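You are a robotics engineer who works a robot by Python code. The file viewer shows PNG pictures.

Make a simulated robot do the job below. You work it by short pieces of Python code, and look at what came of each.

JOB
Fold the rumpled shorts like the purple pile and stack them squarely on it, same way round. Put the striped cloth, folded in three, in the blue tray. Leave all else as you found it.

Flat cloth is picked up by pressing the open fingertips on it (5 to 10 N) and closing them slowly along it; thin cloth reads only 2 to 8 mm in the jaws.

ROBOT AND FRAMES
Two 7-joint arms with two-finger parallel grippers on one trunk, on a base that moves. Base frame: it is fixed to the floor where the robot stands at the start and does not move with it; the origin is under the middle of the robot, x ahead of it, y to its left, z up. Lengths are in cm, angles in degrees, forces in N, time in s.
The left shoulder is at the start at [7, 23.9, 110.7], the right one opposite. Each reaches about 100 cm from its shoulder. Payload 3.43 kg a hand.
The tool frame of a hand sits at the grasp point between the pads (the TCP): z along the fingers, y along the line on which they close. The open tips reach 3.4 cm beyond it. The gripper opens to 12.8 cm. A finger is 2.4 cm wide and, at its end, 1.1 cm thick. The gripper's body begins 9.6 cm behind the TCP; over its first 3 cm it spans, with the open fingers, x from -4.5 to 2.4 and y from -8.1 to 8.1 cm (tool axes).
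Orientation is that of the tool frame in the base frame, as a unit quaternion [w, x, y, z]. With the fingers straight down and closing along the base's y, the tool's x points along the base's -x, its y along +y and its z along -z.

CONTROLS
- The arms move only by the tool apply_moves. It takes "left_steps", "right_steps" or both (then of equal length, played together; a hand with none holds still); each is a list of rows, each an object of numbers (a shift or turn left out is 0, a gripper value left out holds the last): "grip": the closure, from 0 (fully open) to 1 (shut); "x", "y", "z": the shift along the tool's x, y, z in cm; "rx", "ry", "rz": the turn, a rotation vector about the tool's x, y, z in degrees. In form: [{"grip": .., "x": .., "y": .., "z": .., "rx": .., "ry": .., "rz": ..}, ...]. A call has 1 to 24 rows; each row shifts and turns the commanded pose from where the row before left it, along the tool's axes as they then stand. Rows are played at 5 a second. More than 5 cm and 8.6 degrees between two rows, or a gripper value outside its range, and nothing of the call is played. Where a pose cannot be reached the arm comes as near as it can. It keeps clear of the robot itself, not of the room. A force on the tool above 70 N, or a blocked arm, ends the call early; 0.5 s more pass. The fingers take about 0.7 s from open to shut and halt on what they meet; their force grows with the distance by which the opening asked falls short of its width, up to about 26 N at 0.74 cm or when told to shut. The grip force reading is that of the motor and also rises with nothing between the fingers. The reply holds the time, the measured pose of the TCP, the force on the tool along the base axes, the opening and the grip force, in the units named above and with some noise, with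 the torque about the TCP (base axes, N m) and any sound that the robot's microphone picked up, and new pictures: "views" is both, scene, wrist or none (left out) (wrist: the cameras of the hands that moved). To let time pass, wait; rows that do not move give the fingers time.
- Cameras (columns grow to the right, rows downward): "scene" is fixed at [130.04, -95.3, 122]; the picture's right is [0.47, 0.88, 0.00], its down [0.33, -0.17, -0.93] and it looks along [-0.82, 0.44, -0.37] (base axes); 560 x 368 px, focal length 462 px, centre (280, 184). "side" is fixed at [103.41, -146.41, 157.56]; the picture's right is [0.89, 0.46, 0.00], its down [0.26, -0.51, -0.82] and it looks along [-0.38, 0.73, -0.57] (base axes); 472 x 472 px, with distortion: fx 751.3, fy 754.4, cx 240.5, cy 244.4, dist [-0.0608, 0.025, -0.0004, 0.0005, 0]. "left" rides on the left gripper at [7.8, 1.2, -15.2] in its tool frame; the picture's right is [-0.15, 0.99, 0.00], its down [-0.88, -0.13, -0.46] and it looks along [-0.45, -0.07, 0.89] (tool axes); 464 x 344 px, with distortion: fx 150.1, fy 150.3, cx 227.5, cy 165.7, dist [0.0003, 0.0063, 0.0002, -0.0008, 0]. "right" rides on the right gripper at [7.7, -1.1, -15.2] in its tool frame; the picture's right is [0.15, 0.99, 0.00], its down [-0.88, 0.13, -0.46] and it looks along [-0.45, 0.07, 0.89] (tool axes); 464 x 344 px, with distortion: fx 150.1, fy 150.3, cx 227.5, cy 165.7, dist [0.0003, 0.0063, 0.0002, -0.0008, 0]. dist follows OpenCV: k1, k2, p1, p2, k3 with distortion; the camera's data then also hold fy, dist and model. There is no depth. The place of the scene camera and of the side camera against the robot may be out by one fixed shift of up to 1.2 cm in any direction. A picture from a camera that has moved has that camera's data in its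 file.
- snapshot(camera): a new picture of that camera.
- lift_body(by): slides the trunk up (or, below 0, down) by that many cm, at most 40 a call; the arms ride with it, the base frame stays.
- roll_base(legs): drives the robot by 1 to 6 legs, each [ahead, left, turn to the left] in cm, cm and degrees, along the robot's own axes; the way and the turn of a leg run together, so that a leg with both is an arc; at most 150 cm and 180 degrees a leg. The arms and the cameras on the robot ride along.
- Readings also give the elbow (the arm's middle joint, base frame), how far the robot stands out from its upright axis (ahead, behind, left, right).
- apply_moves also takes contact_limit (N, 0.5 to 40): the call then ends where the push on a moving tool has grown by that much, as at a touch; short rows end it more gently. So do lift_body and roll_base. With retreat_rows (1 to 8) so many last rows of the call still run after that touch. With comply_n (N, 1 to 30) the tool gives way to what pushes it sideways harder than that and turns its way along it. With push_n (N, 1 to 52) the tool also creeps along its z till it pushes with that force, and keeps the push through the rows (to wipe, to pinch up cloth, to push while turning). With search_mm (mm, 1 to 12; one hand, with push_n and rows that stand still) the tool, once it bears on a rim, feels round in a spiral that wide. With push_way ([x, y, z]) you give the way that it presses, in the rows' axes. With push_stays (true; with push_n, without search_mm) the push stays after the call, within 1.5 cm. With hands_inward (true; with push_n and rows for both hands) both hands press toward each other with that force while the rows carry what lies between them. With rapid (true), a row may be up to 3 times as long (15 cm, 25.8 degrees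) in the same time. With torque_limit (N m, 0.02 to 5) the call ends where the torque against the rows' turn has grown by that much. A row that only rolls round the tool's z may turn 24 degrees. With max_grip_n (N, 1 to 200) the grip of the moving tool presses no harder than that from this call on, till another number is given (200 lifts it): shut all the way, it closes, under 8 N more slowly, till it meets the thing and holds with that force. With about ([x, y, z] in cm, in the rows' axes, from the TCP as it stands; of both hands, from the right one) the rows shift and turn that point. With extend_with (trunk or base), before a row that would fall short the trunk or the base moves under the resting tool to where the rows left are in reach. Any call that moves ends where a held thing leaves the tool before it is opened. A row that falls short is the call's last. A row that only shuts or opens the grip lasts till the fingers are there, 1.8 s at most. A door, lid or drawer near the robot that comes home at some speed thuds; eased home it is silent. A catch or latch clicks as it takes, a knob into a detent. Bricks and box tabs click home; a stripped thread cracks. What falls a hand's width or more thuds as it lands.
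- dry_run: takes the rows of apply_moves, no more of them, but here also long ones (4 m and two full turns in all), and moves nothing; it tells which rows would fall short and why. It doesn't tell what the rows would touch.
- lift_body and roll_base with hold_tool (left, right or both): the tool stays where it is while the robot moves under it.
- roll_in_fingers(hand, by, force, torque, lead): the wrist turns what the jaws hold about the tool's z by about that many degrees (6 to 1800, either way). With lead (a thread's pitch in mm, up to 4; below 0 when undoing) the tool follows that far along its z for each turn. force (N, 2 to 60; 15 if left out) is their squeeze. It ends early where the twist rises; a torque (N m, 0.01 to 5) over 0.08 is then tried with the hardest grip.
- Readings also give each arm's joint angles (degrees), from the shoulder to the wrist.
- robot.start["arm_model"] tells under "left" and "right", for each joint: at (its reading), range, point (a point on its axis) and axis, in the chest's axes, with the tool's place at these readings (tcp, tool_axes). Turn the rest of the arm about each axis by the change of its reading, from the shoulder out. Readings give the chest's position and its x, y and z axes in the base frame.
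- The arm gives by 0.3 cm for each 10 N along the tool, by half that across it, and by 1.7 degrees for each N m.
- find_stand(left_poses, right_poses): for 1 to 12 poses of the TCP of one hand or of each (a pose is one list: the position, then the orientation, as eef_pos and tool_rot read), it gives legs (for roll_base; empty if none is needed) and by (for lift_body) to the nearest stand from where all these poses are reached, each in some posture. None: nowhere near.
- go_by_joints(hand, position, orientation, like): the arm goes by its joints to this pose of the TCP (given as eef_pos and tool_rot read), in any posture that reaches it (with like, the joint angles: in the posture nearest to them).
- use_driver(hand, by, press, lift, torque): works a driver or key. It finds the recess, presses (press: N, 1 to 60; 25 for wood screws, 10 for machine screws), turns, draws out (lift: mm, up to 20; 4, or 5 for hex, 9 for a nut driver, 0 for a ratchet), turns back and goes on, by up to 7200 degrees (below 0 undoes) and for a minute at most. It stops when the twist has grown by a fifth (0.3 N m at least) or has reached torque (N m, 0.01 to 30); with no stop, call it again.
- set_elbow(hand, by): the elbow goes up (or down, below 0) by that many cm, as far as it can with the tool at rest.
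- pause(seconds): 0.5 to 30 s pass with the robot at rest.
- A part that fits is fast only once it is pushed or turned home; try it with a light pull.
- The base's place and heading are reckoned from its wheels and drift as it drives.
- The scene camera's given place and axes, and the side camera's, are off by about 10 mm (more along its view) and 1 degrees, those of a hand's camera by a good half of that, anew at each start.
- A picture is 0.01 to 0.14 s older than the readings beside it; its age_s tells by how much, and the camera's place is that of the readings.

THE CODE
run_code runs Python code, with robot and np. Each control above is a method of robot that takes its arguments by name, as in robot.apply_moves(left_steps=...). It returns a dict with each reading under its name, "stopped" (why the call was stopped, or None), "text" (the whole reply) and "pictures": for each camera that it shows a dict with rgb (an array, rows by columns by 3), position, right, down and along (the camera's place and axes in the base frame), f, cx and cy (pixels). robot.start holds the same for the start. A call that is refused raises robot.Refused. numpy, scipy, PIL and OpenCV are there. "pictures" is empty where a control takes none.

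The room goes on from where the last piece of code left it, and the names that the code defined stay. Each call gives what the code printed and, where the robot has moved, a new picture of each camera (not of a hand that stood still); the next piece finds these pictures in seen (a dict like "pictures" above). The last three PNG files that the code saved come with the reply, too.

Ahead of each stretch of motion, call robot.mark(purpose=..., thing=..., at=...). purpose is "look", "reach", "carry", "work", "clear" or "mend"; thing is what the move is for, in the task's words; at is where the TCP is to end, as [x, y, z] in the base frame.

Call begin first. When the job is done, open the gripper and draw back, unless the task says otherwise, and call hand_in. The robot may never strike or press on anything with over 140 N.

Request:
begin()

```text
The code runs in /workdir/runs/start0.
clock: 0.0
left_eef_pos: [67.16, -6.41, 99.82]
left_tool_rot: [-0.001, -0.001, 1.0, 0.001]
left_contact_force: [0.0, 0.0, 0.0]
left_moment: [0.0, 0.0, 0.0]
left_opening: 12.8
left_gripper_force: 0.1
left_joint angles: [100.1, 2.1, -85.8, 65.2, 97.2, -98.2, 64.0]
left_elbow: [49.2, 22.3, 118.4]
right_eef_pos: [39.48, -51.0, 97.67]
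right_tool_rot: [0.0, 0.0, 1.0, 0.001]
right_contact_force: [0.0, 0.0, 0.0]
right_moment: [0.0, 0.0, 0.0]
right_opening: 12.8
right_gripper_force: 0.1
right_joint angles: [8.0, 98.0, 4.3, 122.7, 103.3, -95.9, 33.1]
right_elbow: [9.41, -66.3, 117.3]
trunk travel left (down, up): [-58.7, 35.3]
robot x, y, heading: [-0.51, -0.1, -0.0]
stands out: [72.0, 30.0, 30.0, 74.0]
chest position: [0.39, -0.25, 110.63]
chest axes: [[1.0, 0.0001, -0.0035], [0.0, 1.0, 0.0023], [0.0035, -0.0023, 1.0]]
at 0 s; pictures: scene, right, left, side
```

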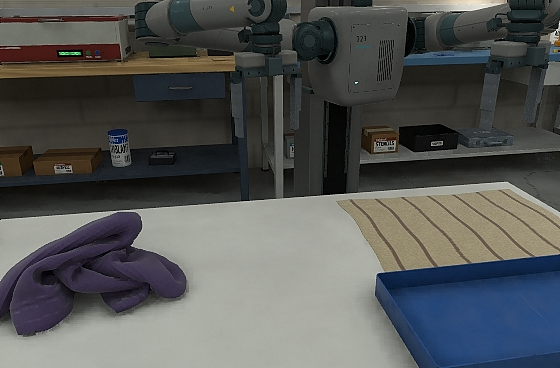

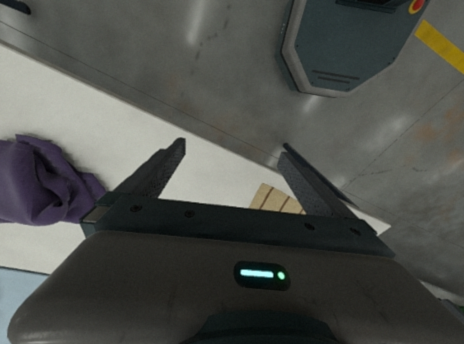

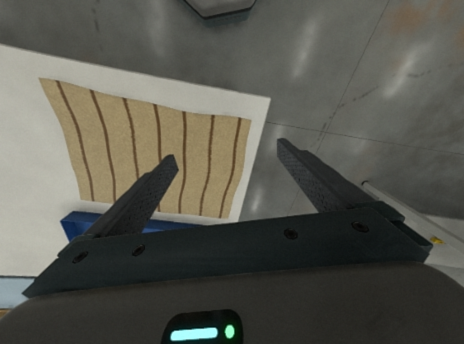

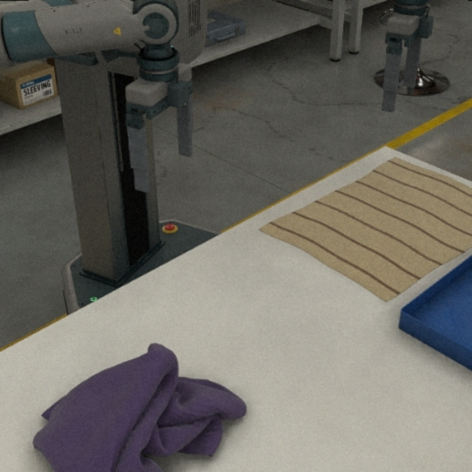

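```python
import numpy as np, cv2, os
from PIL import Image
print(os.getcwd())
print({k:(v if k not in('pictures','text','arm_model') else '...') for k,v in robot.start.items()})
for k,p in robot.start['pictures'].items():
    print(k,{a:(b if a!='rgb' else b.shape) for a,b in p.items()})
print(robot.start['arm_model'])
def save(p,name,s=2):
    im=Image.fromarray(p['rgb'] if isinstance(p,dict) else p)
    im=im.resize((int(im.width*s),int(im.height*s)),Image.LANCZOS); im.save(name)
for k in ['scene','right','left']:
    save(robot.start['pictures'][k],k+'0.png',2.5)
print([m for m in dir(robot) if not m.startswith('_')])
```

```text
/workdir/runs/start0
{'stopped': None, 'text': '...', 'clock': 0.0, 'left_eef_pos': [67.16, -6.41, 99.82], 'left_tool_rot': [-0.001, -0.001, 1.0, 0.001], 'left_contact_force': [0.0, 0.0, 0.0], 'left_moment': [0.0, 0.0, 0.0], 'left_opening': 12.8, 'left_gripper_force': 0.1, 'left_joint angles': [100.1, 2.1, -85.8, 65.2, 97.2, -98.2, 64.0], 'left_elbow': [49.2, 22.3, 118.4], 'right_eef_pos': [39.48, -51.0, 97.67], 'right_tool_rot': [0.0, 0.0, 1.0, 0.001], 'right_contact_force': [0.0, 0.0, 0.0], 'right_moment': [0.0, 0.0, 0.0], 'right_opening': 12.8, 'right_gripper_force': 0.1, 'right_joint angles': [8.0, 98.0, 4.3, 122.7, 103.3, -95.9, 33.1], 'right_elbow': [9.41, -66.3, 117.3], 'trunk travel left (down, up)': [-58.7, 35.3], 'robot x, y, heading': [-0.51, -0.1, -0.0], 'stands out': [72.0, 30.0, 30.0, 74.0], 'chest position': [0.39, -0.25, 110.63], 'chest axes': [[1.0, 0.0001, -0.0035], [0.0, 1.0, 0.0023], [0.0035, -0.0023, 1.0]], 'pictures': '...', 'arm_model': '...'}
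scene {'position': array([130.04, -95.3 , 122.  ]), 'right': array([0.4687, 0.8834, 0.    ]), 'down': array([ 0.3276, -0.1738, -0.9287]), 'along': array([-0.8204,  0.4352, -0.3709]), 'f': 462.2, 'cx': 280.0, 'cy': 184.0, 'age_s': 0.084, 'rgb': (368, 560, 3)}
right {'position': array([ 31.77, -52.1 , 112.87]), 'right': array([-0.1461,  0.9892,  0.0015]), 'down': array([0.881 , 0.1294, 0.455 ]), 'along': array([ 0.4499,  0.0678, -0.8905]), 'f': 150.1, 'cx': 227.5, 'cy': 165.7, 'fy': 150.3, 'dist': array([ 0.0003,  0.0063,  0.0002, -0.0008,  0.    ]), 'model': 'radial', 'age_s': 0.04, 'rgb': (344, 464, 3)}
left {'position': array([ 59.47,  -5.31, 115.03]), 'right': array([0.1448, 0.9895, 0.001 ]), 'down': array([ 0.8814, -0.1296,  0.4542]), 'along': array([ 0.4496, -0.0648, -0.8909]), 'f': 150.1, 'cx': 227.5, 'cy': 165.7, 'fy': 150.3, 'dist': array([ 0.0003,  0.0063,  0.0002, -0.0008,  0.    ]), 'model': 'radial', 'age_s': 0.051, 'rgb': (344, 464, 3)}
side {'position': array([ 103.41, -146.41,  157.56]), 'right': array([0.8876, 0.4605, 0.    ]), 'down': array([ 0.2639, -0.5085, -0.8196]), 'along': array([-0.3775,  0.7275, -0.5729]), 'f': 751.3, 'cx': 240.5, 'cy': 244.4, 'fy': 754.4, 'dist': array([-0.0608,  0.025 , -0.0004,  0.0005,  0.    ]), 'model': 'radial', 'age_s': 0.123, 'rgb': (472, 472, 3)}
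{'left': {'at': [100.06, 2.13, -85.77, 65.17, 97.16, -98.23, 64.03], 'range': [[-66.0, 170.0], [-23.0, 147.0], [-147.0, 147.0], [2.0, 144.0], [-164.0, 164.0], [-115.0, 115.0], [-172.0, 172.0]], 'point': [[6.61, 16.58, 0.02], [6.61, 24.2, 0.0], [19.24, 24.68, 2.29], [48.81, 22.55, 7.9], [56.36, 14.46, 9.92], [66.3, -5.88, 13.32], [66.33, -5.9, 7.82]], 'axis': [[0.0, -1.0, 0.0023], [-0.1782, 0.0022, 0.984], [-0.9833, -0.0376, -0.178], [0.1805, -0.076, -0.9806], [-0.4341, 0.8885, -0.1487], [-0.8982, -0.4395, -0.0041], [-0.0062, 0.0034, 1.0]], 'slides': [False, False, False, False, False, False, False], 'tcp': [66.44, -5.96, -10.28], 'tool_axes': [[-1.0, -0.0018, -0.0061], [-0.0018, 1.0, -0.0034], [0.0062, -0.0034, -1.0]]}, 'right': {'at': [8.01, 98.0, 4.34, 122.67, 103.28, -95.93, 33.11], 'range': [[-66.0, 170.0], [-23.0, 147.0], [-147.0, 147.0], [2.0, 144.0], [-164.0, 164.0], [-115.0, 115.0], [-172.0, 172.0]], 'point': [[6.61, -16.08, 0.1], [6.61, -23.69, 0.11], [6.35, -36.42, 1.91], [8.94, -66.07, 6.82], [19.57, -62.91, 8.73], [38.63, -50.47, 11.18], [38.66, -50.49, 5.68]], 'axis': [[0.0, -1.0, 0.0023], [-0.9897, -0.0003, -0.1429], [-0.0199, -0.99, 0.14], [-0.216, 0.1409, 0.9662], [0.8325, 0.5436, 0.1068], [0.5461, -0.8377, 0.0065], [0.0065, -0.0036, -1.0]], 'slides': [False, False, False, False, False, False, False], 'tcp': [38.78, -50.55, -12.42], 'tool_axes': [[-1.0, 0.0, -0.0065], [0.0001, 1.0, -0.0036], [0.0065, -0.0036, -1.0]]}}
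['Refused', 'start']
at 0 s; pictures: scene0.png, right0.png, left0.png
```

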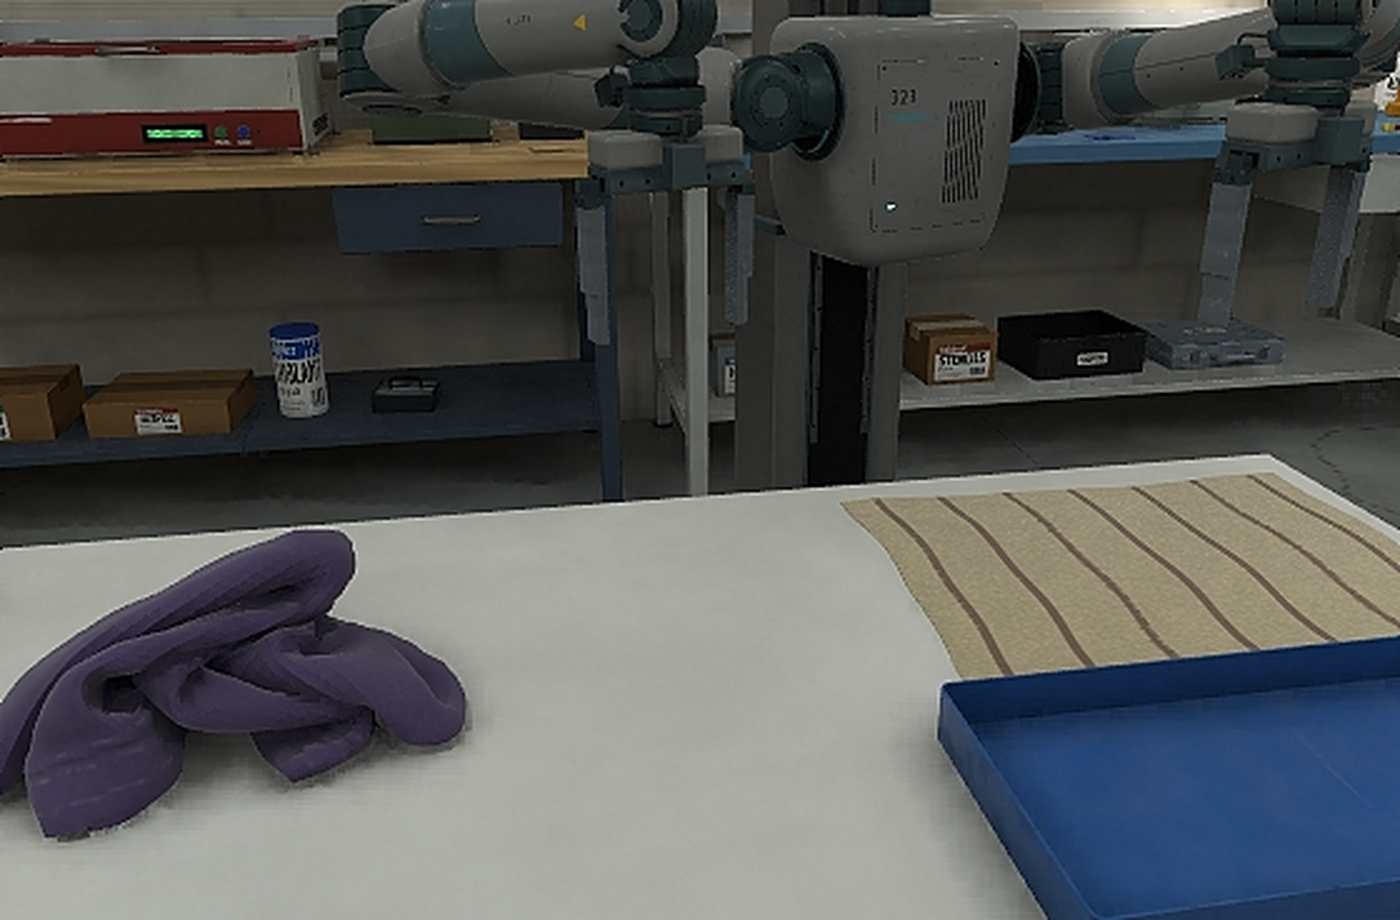

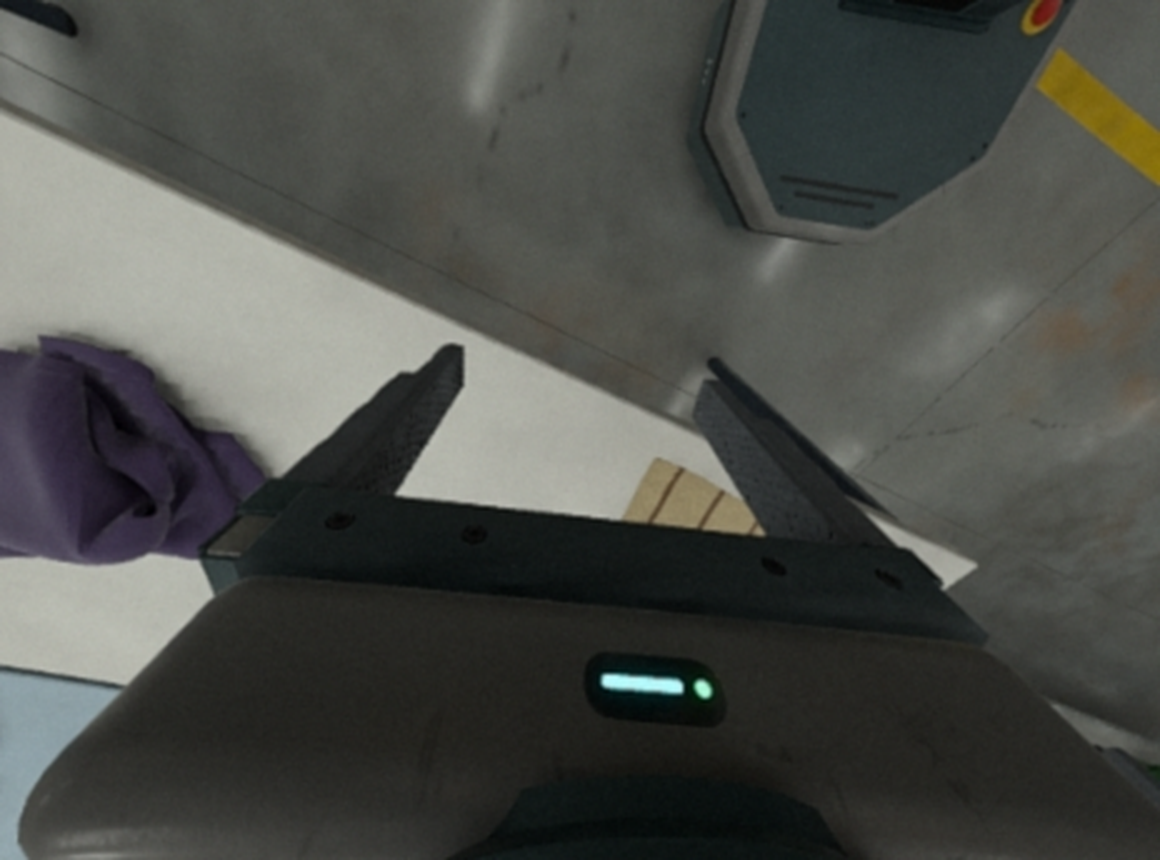

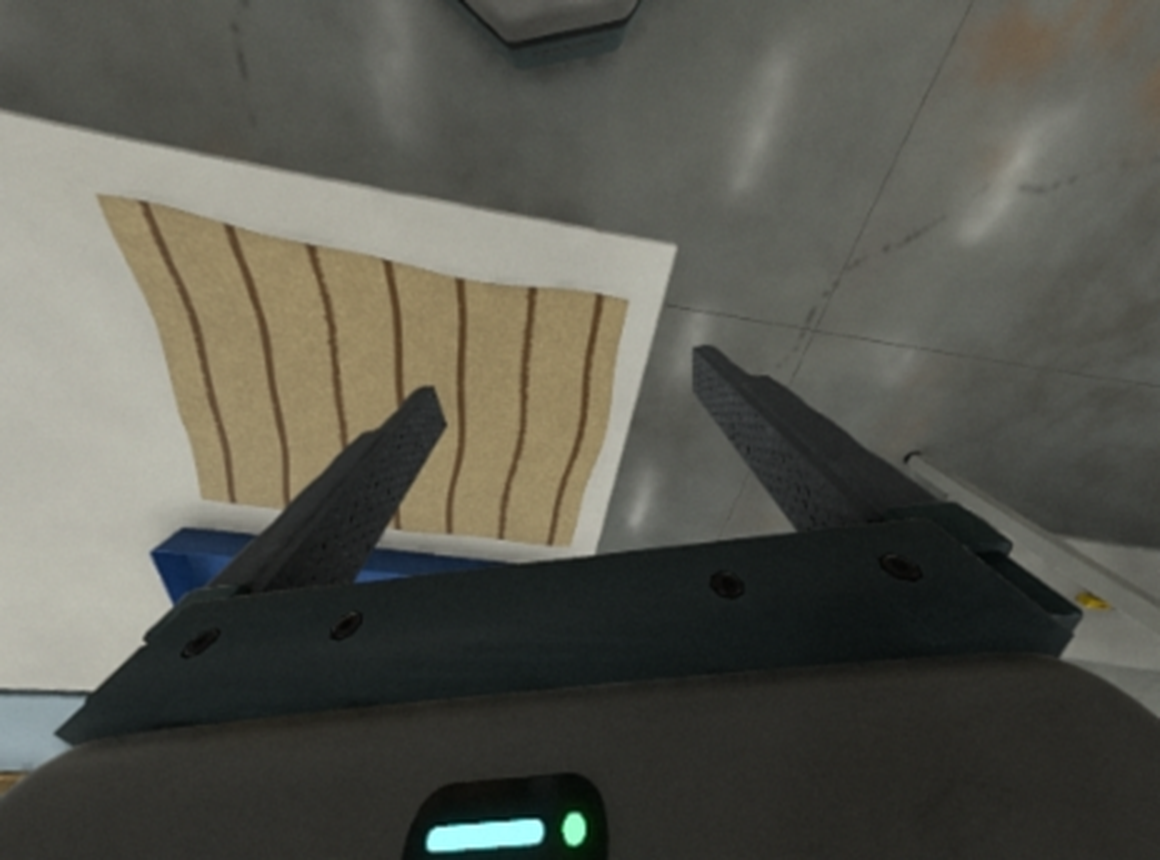

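```python
def K_of(p):
    return np.array([[p['f'],0,p['cx']],[0,p.get('fy',p['f']),p['cy']],[0,0,1.]])
def R_of(p): return np.array([p['right'],p['down'],p['along']],float)
def D_of(p): return np.array(p['dist'],float) if p.get('dist') is not None else np.zeros(5)
def ray(p,uv):
    n=cv2.undistortPoints(np.array([[uv]],float),K_of(p),D_of(p))[0,0]
    d=R_of(p).T@np.array([n[0],n[1],1.]); return np.array(p['position'],float),d/np.linalg.norm(d)
def onz(p,uv,z):
    o,d=ray(p,uv); return o+d*(z-o[2])/d[2]
def proj(p,P):
    P=np.atleast_2d(np.array(P,float)); c=(P-p['position'])@R_of(p).T
    x=c[:,0]/c[:,2]; y=c[:,1]/c[:,2]; k1,k2,p1,p2,k3=D_of(p); r2=x*x+y*y
    f=1+k1*r2+k2*r2**2+k3*r2**3
    xd=x*f+2*p1*x*y+p2*(r2+2*x*x); yd=y*f+p1*(r2+2*y*y)+2*p2*x*y
    uv=np.stack([p['f']*xd+p['cx'],p.get('fy',p['f'])*yd+p['cy']],1); uv[c[:,2]<=0]=-1e4
    return uv
def tri(obs):
    A=np.zeros((3,3));b=np.zeros(3)
    for p,uv in obs:
        o,d=ray(p,uv); M=np.eye(3)-np.outer(d,d); A+=M;b+=M@o
    X=np.linalg.solve(A,b)
    return X,[np.round(proj(p,X)[0]-uv,1) for p,uv in obs]
S=robot.start['pictures']
q=lambda a,b,s=2.5:((a+.5)/s-.5,(b+.5)/s-.5)
print(tri([(S['scene'],q(842,502)),(S['left'],q(98,195)),(S['side'],(260.5,229)),(S['right'],q(660,458))]))
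print(tri([(S['scene'],q(1272,473)),(S['left'],q(628,300)),(S['side'],(395,157))]))
print(tri([(S['scene'],q(1268,455)),(S['left'],q(677,245)),(S['side'],(386,147)),(S['right'],q(976,566))]))
print(tri([(S['left'],q(202,497)),(S['side'],(388,301))]))
print('tray top corner',tri([(S['scene'],q(943,684)),(S['left'],q(151,553)),(S['side'],(401,310))]))
save(S['side'],'side0.png',2.5)
```

```text
(array([ 52.49166875, -40.34355407,  80.1538052 ]), [array([-1.8,  1. ]), array([ 7.2, -0.6]), array([-0.5, -5.7]), array([-3.5,  1.5])])
(array([66.38434382, -0.9829432 , 79.79314431]), [array([-1.5,  3.4]), array([-0.4,  0. ]), array([ 1. , -4.1])])
(array([62.48906413,  3.79519269, 79.25755393]), [array([-1.1,  3.7]), array([0.2, 0. ]), array([-0.4, -4.6]), array([-1. ,  0.3])])
(array([ 81.22684672, -51.41220924,  80.30550024]), [array([-0.3, -0.3]), array([ 0.6, -0. ])])
tray top corner (array([ 84.96344132, -55.9385241 ,  84.10556883]), [array([-4.4,  2.8]), array([ 0.2, -1.2]), array([ 4.4, -4.5])])
at 0 s; pictures: side0.png
```

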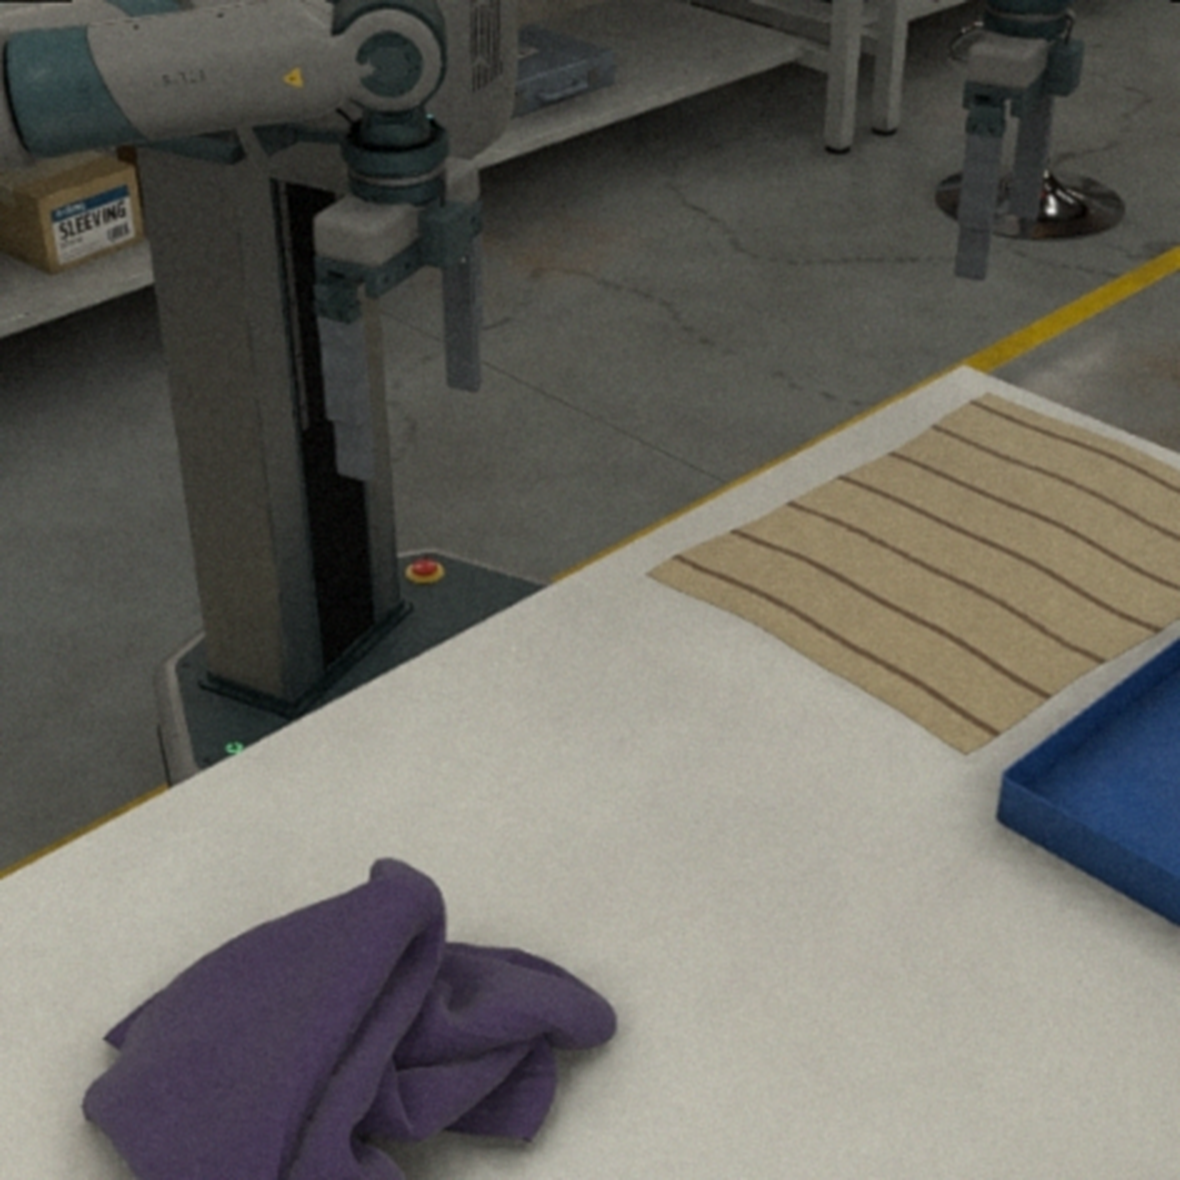

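```python
ZT=79.8
TH=np.radians(-19.4)
def setT(th,o):
    global TH,U,V,O
    TH=th;U=np.array([np.cos(th),np.sin(th),0]);V=np.array([-np.sin(th),np.cos(th),0]);O=np.array([o[0],o[1],0.])
setT(TH,(0,0))
def T2B(u,v,z): return O+u*U+v*V+np.array([0,0,z])
def B2T(P): P=np.array(P,float); return np.array([(P-O)@U,(P-O)@V,P[2]])
def ortho(p,ur,vr,z=None,s=6,grid=10,name=None):
    # rows: u decreasing downward (far at top); cols: v decreasing to right
    z=ZT if z is None else z
    us=np.arange(ur[1],ur[0],-1/s); vs=np.arange(vr[1],vr[0],-1/s)
    uu,vv=np.meshgrid(us,vs,indexing='ij')
    P=O+uu.reshape(-1,1)*U+vv.reshape(-1,1)*V+np.array([0,0,z])
    uv=proj(p,P).reshape(len(us),len(vs),2).astype(np.float32)
    im=cv2.remap(np.ascontiguousarray(p['rgb']),uv[...,0],uv[...,1],cv2.INTER_CUBIC)
    if grid:
        ov=im.copy()
        for u in range(int(np.ceil(ur[0]/grid))*grid,int(ur[1])+1,grid):
            r=int(round((ur[1]-u)*s)); cv2.line(ov,(0,r),(im.shape[1],r),(255,255,0),1); cv2.putText(im,str(u),(2,r-2),0,0.45,(255,60,60),1); cv2.putText(ov,str(u),(2,r-2),0,0.45,(255,60,60),1)
        for v in range(int(np.ceil(vr[0]/grid))*grid,int(vr[1])+1,grid):
            c=int(round((vr[1]-v)*s)); cv2.line(ov,(c,0),(c,im.shape[0]),(255,255,0),1); cv2.putText(im,str(v),(c+2,12),0,0.45,(255,60,60),1); cv2.putText(ov,str(v),(c+2,12),0,0.45,(255,60,60),1)
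        im=cv2.addWeighted(im,0.75,ov,0.25,0)
    if name: Image.fromarray(im).save(name)
    return im
ims=[ortho(S[k],(40,150),(-140,40),s=4) for k in ['scene','side','left','right']]
Image.fromarray(np.vstack([np.hstack(ims[:2]),np.hstack(ims[2:])])).save('map.png')
for k in S: print(k,B2T(S[k]['position']))
```

```text
scene [154.31163031 -46.69488571 122.        ]
right [ 47.27177881 -38.58914132 112.87      ]
left [ 57.85722708  14.7451102  115.03      ]
side [ 146.17036638 -103.7484467   157.56      ]
at 0 s; pictures: map.png
```

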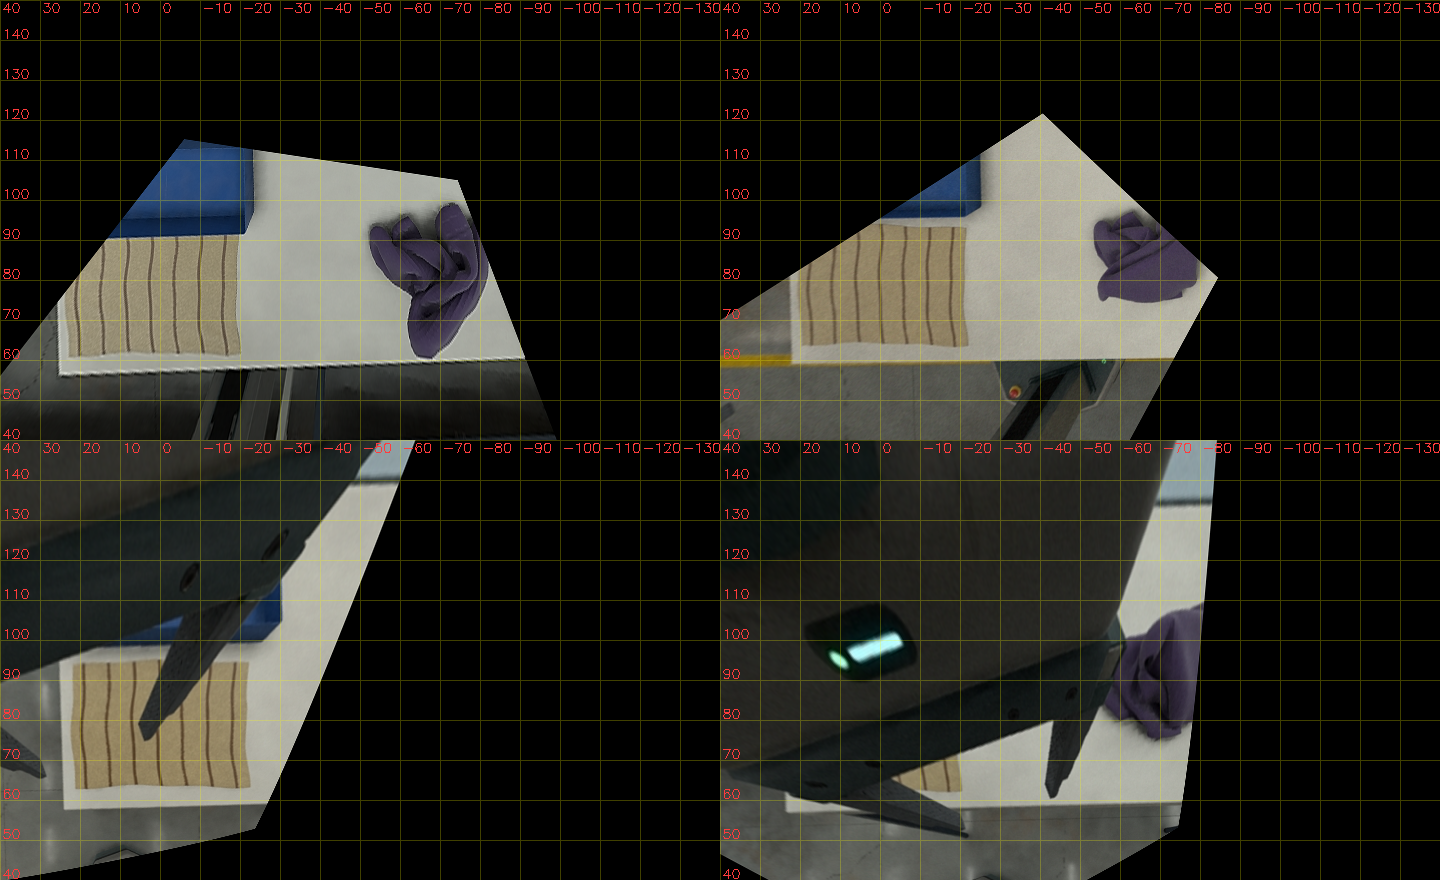

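```python
setT(np.radians(-18.2),(0,0))
for uv in [(28,12),(5,3)]:
    for z in (0,5,10): print(uv,z,B2T(onz(S['right'],uv,z)).round(1))
print('stool',B2T(onz(S['side'],(412,82),1)).round(1))
print('table leg?',B2T(onz(S['left'],q(912,458),0)).round(1))
X,e=tri([(S['scene'],q(335,535)),(S['side'],q(400,865))]);print(B2T(X),e)
for uv in [q(0,100),q(460,335),q(976,566)]: print(B2T(onz(S['right'],uv,ZT)).round(1))
for uv in [q(0,110),q(677,245),q(597,553)]: print(B2T(onz(S['left'],uv,ZT)).round(1))
for uv in [q(705,130),q(745,225),q(875,240),q(985,160)]: print('base',onz(S['right'],uv,20).round(1))
ortho(S['right'],(-70,70),(-170,40),z=3,s=5,name='floor.png');
c=S['right']['rgb'][0:60,0:100]; save(np.clip(c*1.8,0,255).astype(np.uint8),'crop.png',8)
c=S['scene']['rgb'][190:300,0:100]; save(c,'crop2.png',8)
```

```text
(28, 12) 0 [  62.9 -151.     0. ]
(28, 12) 5 [  62.2 -146.1    5. ]
(28, 12) 10 [  61.4 -141.1   10. ]
(5, 3) 0 [  64.5 -160.2    0. ]
(5, 3) 5 [  63.7 -154.9    5. ]
(5, 3) 10 [  62.9 -149.5   10. ]
stool [-59.5 219.3   1. ]
table leg? [111.8 149.8   0. ]
[ 82.89814013 -62.0933301   89.41223402] [array([-1.9,  3.1]), array([ 0.4, -4.3])]
[ 57.4 -76.5  79.8]
[ 58.7 -44.3  79.8]
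[57.8 22.3 79.8]
[ 58.6 -27.9  79.8]
[58.2 22.9 79.8]
[95.  23.6 79.8]
base [ 11.5 -27.5  20. ]
base [ 26.5 -13.5  20. ]
base [25.2 16.3 20. ]
base [ 8.5 30.5 20. ]
at 0 s; pictures: floor.png, crop.png, crop2.png
```

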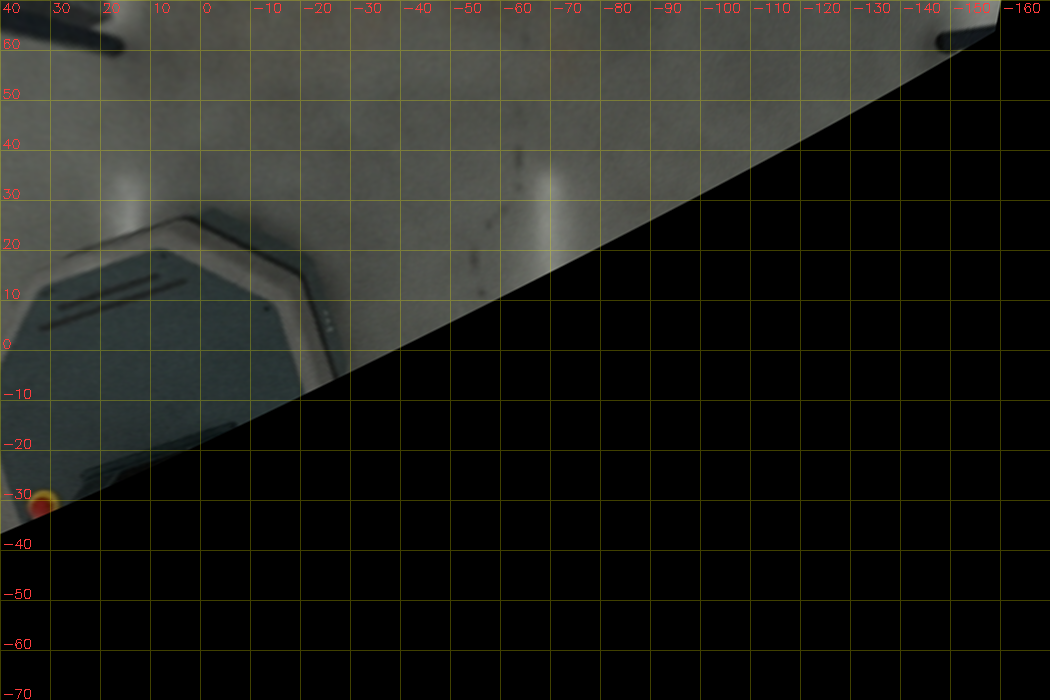

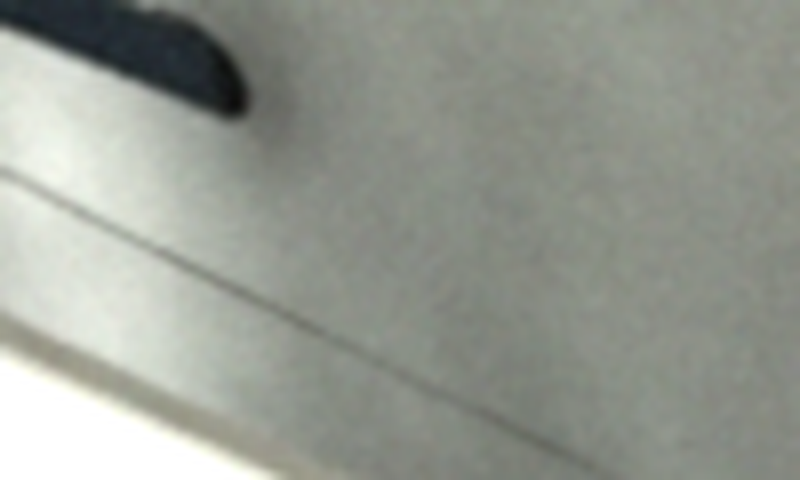

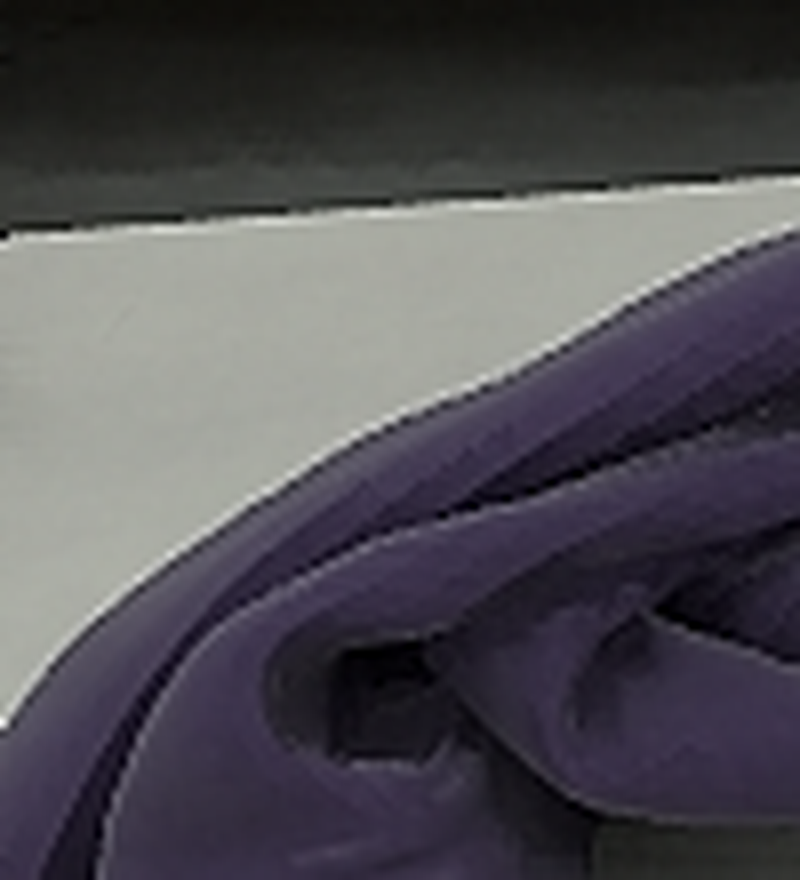

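```python
last=dict(robot.start)
def upd(r):
    global last
    last={**last,**{k:v for k,v in r.items()}}
    return r
def brief(r):
    print('t',r.get('clock'),'stopped:',r.get('stopped'))
    for h in('left','right'):
        if h+'_eef_pos' in r: print(' ',h,'T',B2T(r[h+'_eef_pos']).round(1),'F',r.get(h+'_contact_force'),'open',r.get(h+'_opening'),'gf',r.get(h+'_gripper_force'),'q',r.get(h+'_joint angles'))
def leg_to(P,head):
    x,y,h=last['robot x, y, heading']; d=np.array([P[0]-x,P[1]-y]); th=np.radians(head-h); a=np.radians(h)+th/2
    c,s=np.cos(a),np.sin(a); l=np.array([c*d[0]+s*d[1],-s*d[0]+c*d[1]])/np.sinc(th/2/np.pi)
    return [float(l[0]),float(l[1]),float(head-h)]
tgt=T2B(27,-57,0); leg=leg_to(tgt,-18.2); print(leg)
robot.mark(purpose='reach',thing='rumpled shorts',at=[float(x) for x in T2B(94,-63,115)])
r=upd(robot.lift_body(by=15)); brief(r)
r=upd(robot.roll_base(legs=[leg])); print(r['text'])
```

```text
[18.209388104209673, -60.62802555691589, -18.2]
t 2.5 stopped: None
  left T [ 65.9  14.8 114.7] F [0.1, 0.1, 0.2] open 12.8 gf 0.0 q [100.0, 2.0, -85.7, 65.0, 97.1, -98.3, 64.0]
  right T [ 53.5 -36.1 112.6] F [0.5, 0.1, 0.0] open 12.8 gf 0.0 q [7.6, 98.1, 4.6, 122.6, 103.4, -95.8, 33.1]
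clock: 6.7
left_eef_pos: [70.47, -89.86, 114.78]
left_tool_rot: [-0.001, 0.156, 0.988, 0.002]
left_contact_force: [-0.5, 0.3, 0.0]
left_moment: [-0.06, -0.09, -0.01]
left_opening: 12.8
left_gripper_force: 0.0
left_joint angles: [100.1, 2.1, -85.7, 65.2, 97.1, -98.4, 64.1]
left_elbow: [62.4, -56.9, 133.3]
right_eef_pos: [30.31, -123.64, 112.6]
right_tool_rot: [-0.001, 0.157, 0.988, 0.002]
right_contact_force: [0.9, 0.6, 0.6]
right_moment: [-0.1, 0.17, 0.0]
right_opening: 12.8
right_gripper_force: 0.0
right_joint angles: [8.1, 97.9, 4.4, 122.6, 103.4, -96.1, 33.1]
right_elbow: [-3.1, -128.8, 132.1]
trunk travel left (down, up): [-73.6, 20.4]
robot x, y, heading: [8.97, -62.56, -18.1]
stands out: [72.0, 30.0, 30.0, 74.0]
chest position: [8.97, -63.28, 125.56]
chest axes: [[0.9504, -0.3109, -0.0036], [0.3109, 0.9504, 0.0029], [0.0025, -0.0039, 1.0]]
at 7 s; pictures: scene, right, left, side
```

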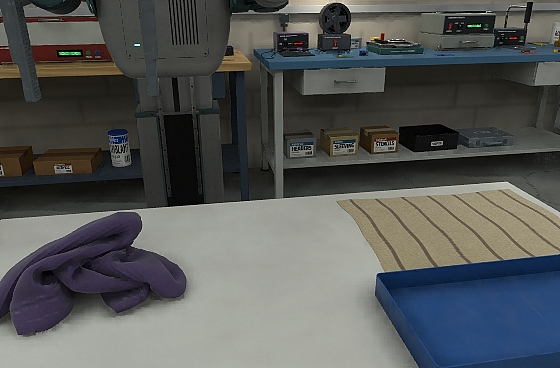

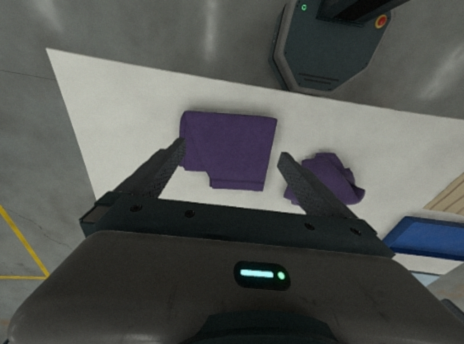

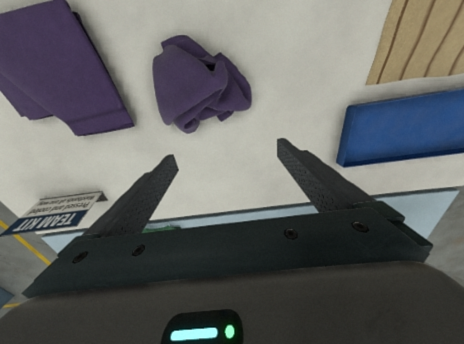

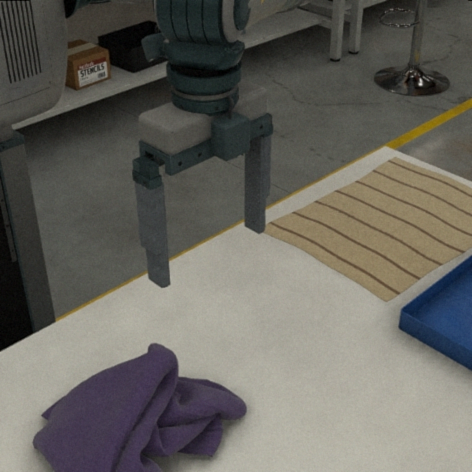

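```python
def snap(cam,n=6):
    ps=[]
    for i in range(n):
        r=robot.snapshot(camera=cam); ps.append(r['pictures'][cam])
    p=dict(ps[-1]); p['f32']=np.mean([x['rgb'].astype(np.float32) for x in ps],0); p['rgb']=np.clip(p['f32']+.5,0,255).astype(np.uint8); return p
def enh(im,g=0.6,k=1.25):
    return np.clip(255*k*(im.astype(np.float32)/255)**g-30,0,255).astype(np.uint8)
def crop(p,box,s,name=None,g=0.7,k=1.3,rot=False):
    a=p.get('f32',p['rgb']).astype(np.float32)[box[1]:box[3],box[0]:box[2]]
    a=cv2.resize(a,None,fx=s,fy=s,interpolation=cv2.INTER_CUBIC); a=enh(np.clip(a,0,255),g,k)
    if rot: a=a[::-1,::-1].copy()
    if name: Image.fromarray(a).save(name)
    return a
L1=snap('left',8);R1=snap('right',8)
crop(L1,(0,0,270,250),5,'l1.png',rot=True)
crop(R1,(165,95,385,225),6,'r1.png',rot=True)
a=ortho(L1,(55,135),(-135,-40),z=82,s=7);b=ortho(R1,(55,135),(-135,-40),z=82,s=7)
Image.fromarray(enh(np.hstack([a,b]),0.7,1.3)).save('map.png')
```

```text
at 7 s; pictures: l1.png, r1.png, map.png
```

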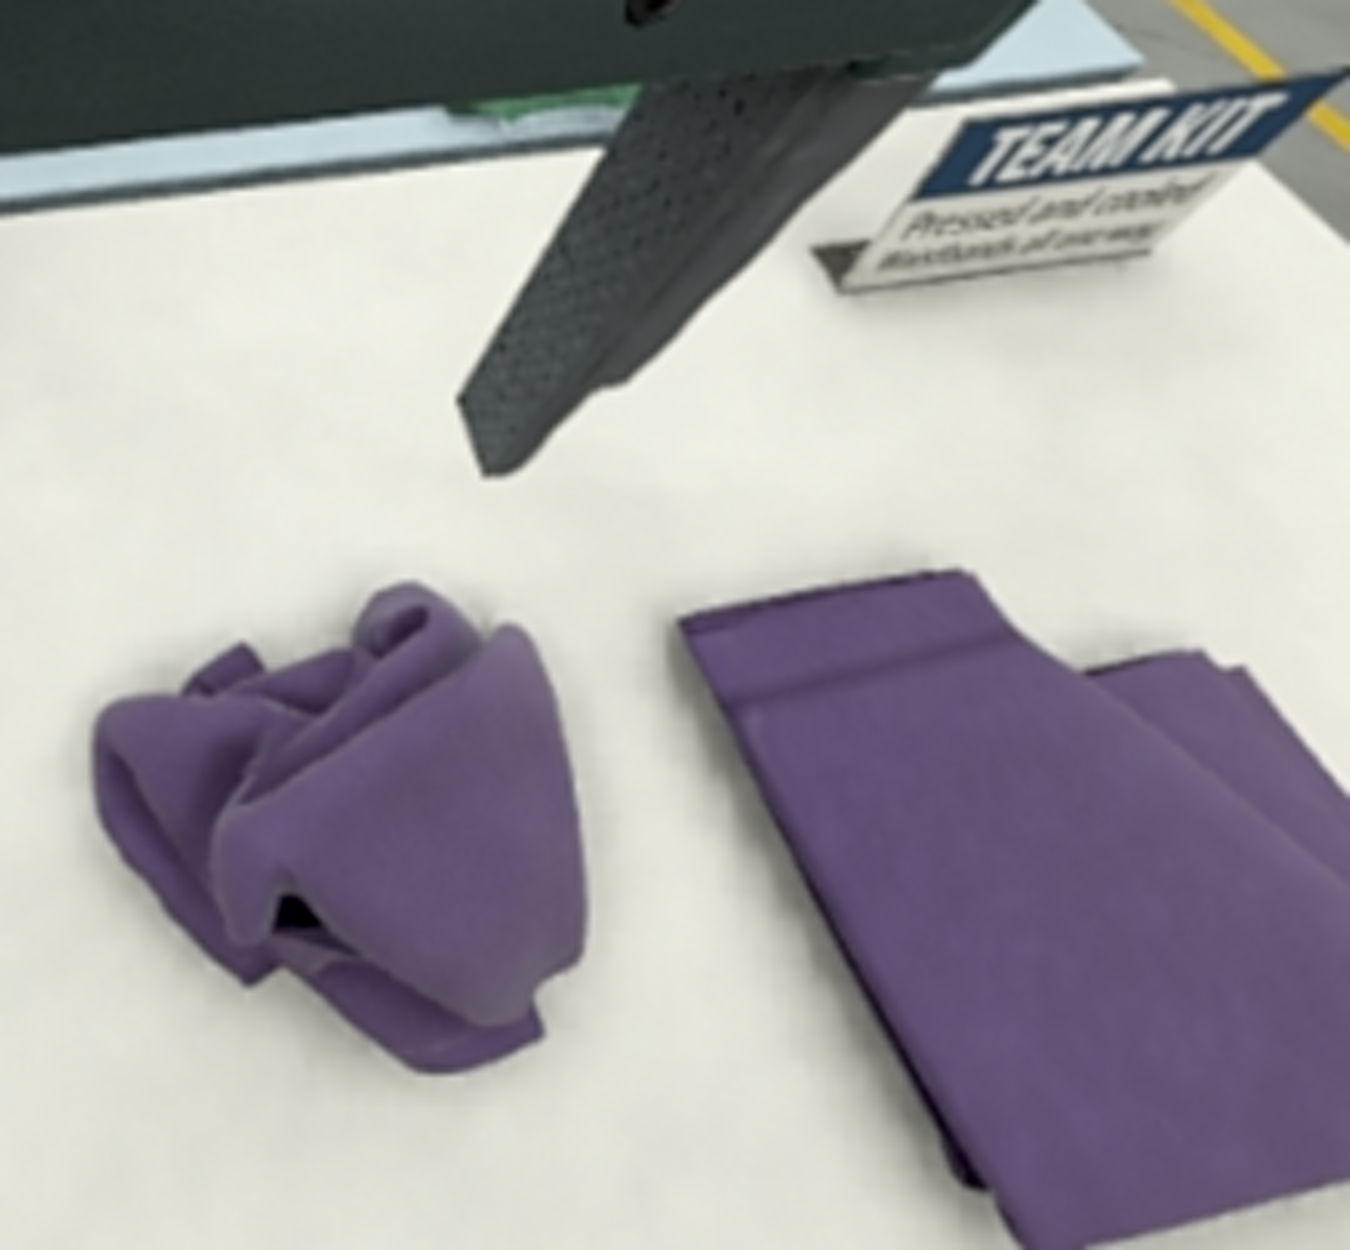

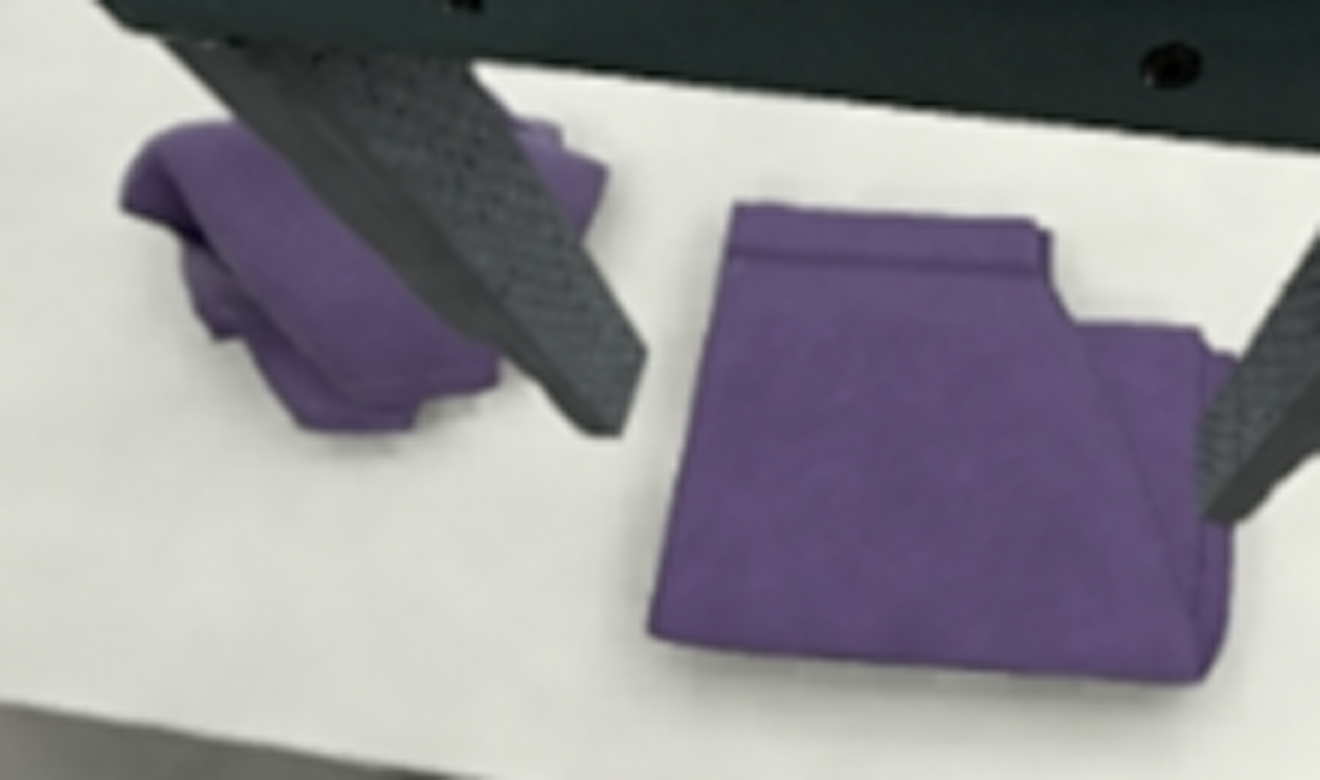

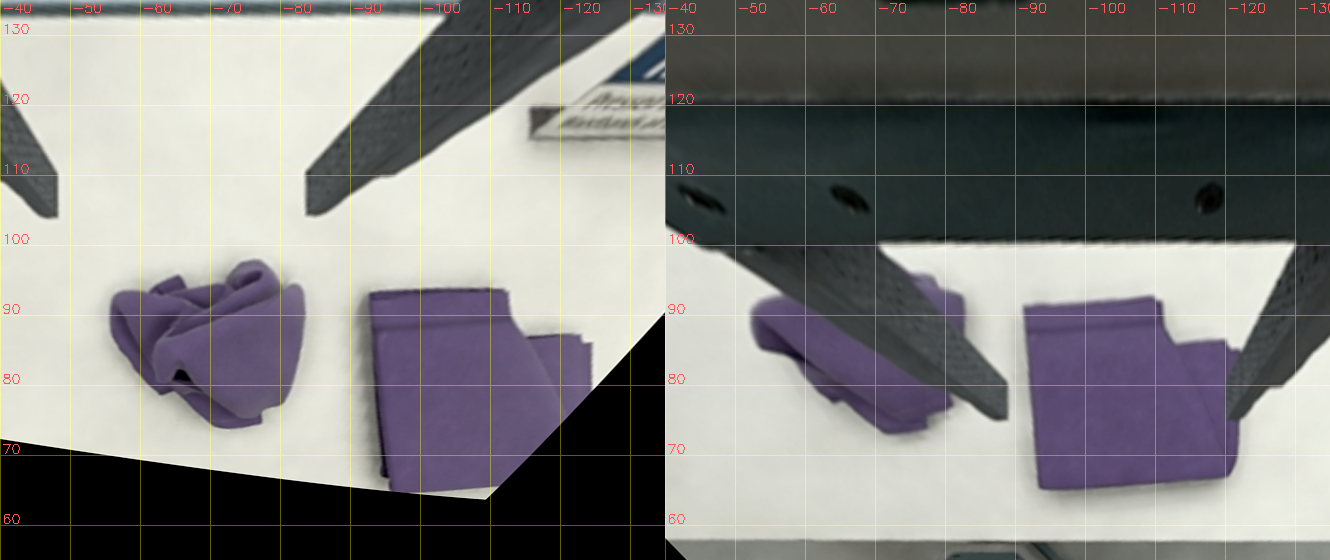

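```python
SC1=snap('scene',12);SD1=snap('side',12)
crop(SC1,(0,200,200,345),7,'sc1.png',g=0.6,k=1.6)
crop(SD1,(20,330,260,472),6,'sd1.png',g=0.6,k=1.6)
crop(L1,(140,25,265,145),10,'l1.png',rot=True,g=0.8,k=1.8)
```

```text
at 7 s; pictures: sc1.png, sd1.png, l1.png
```

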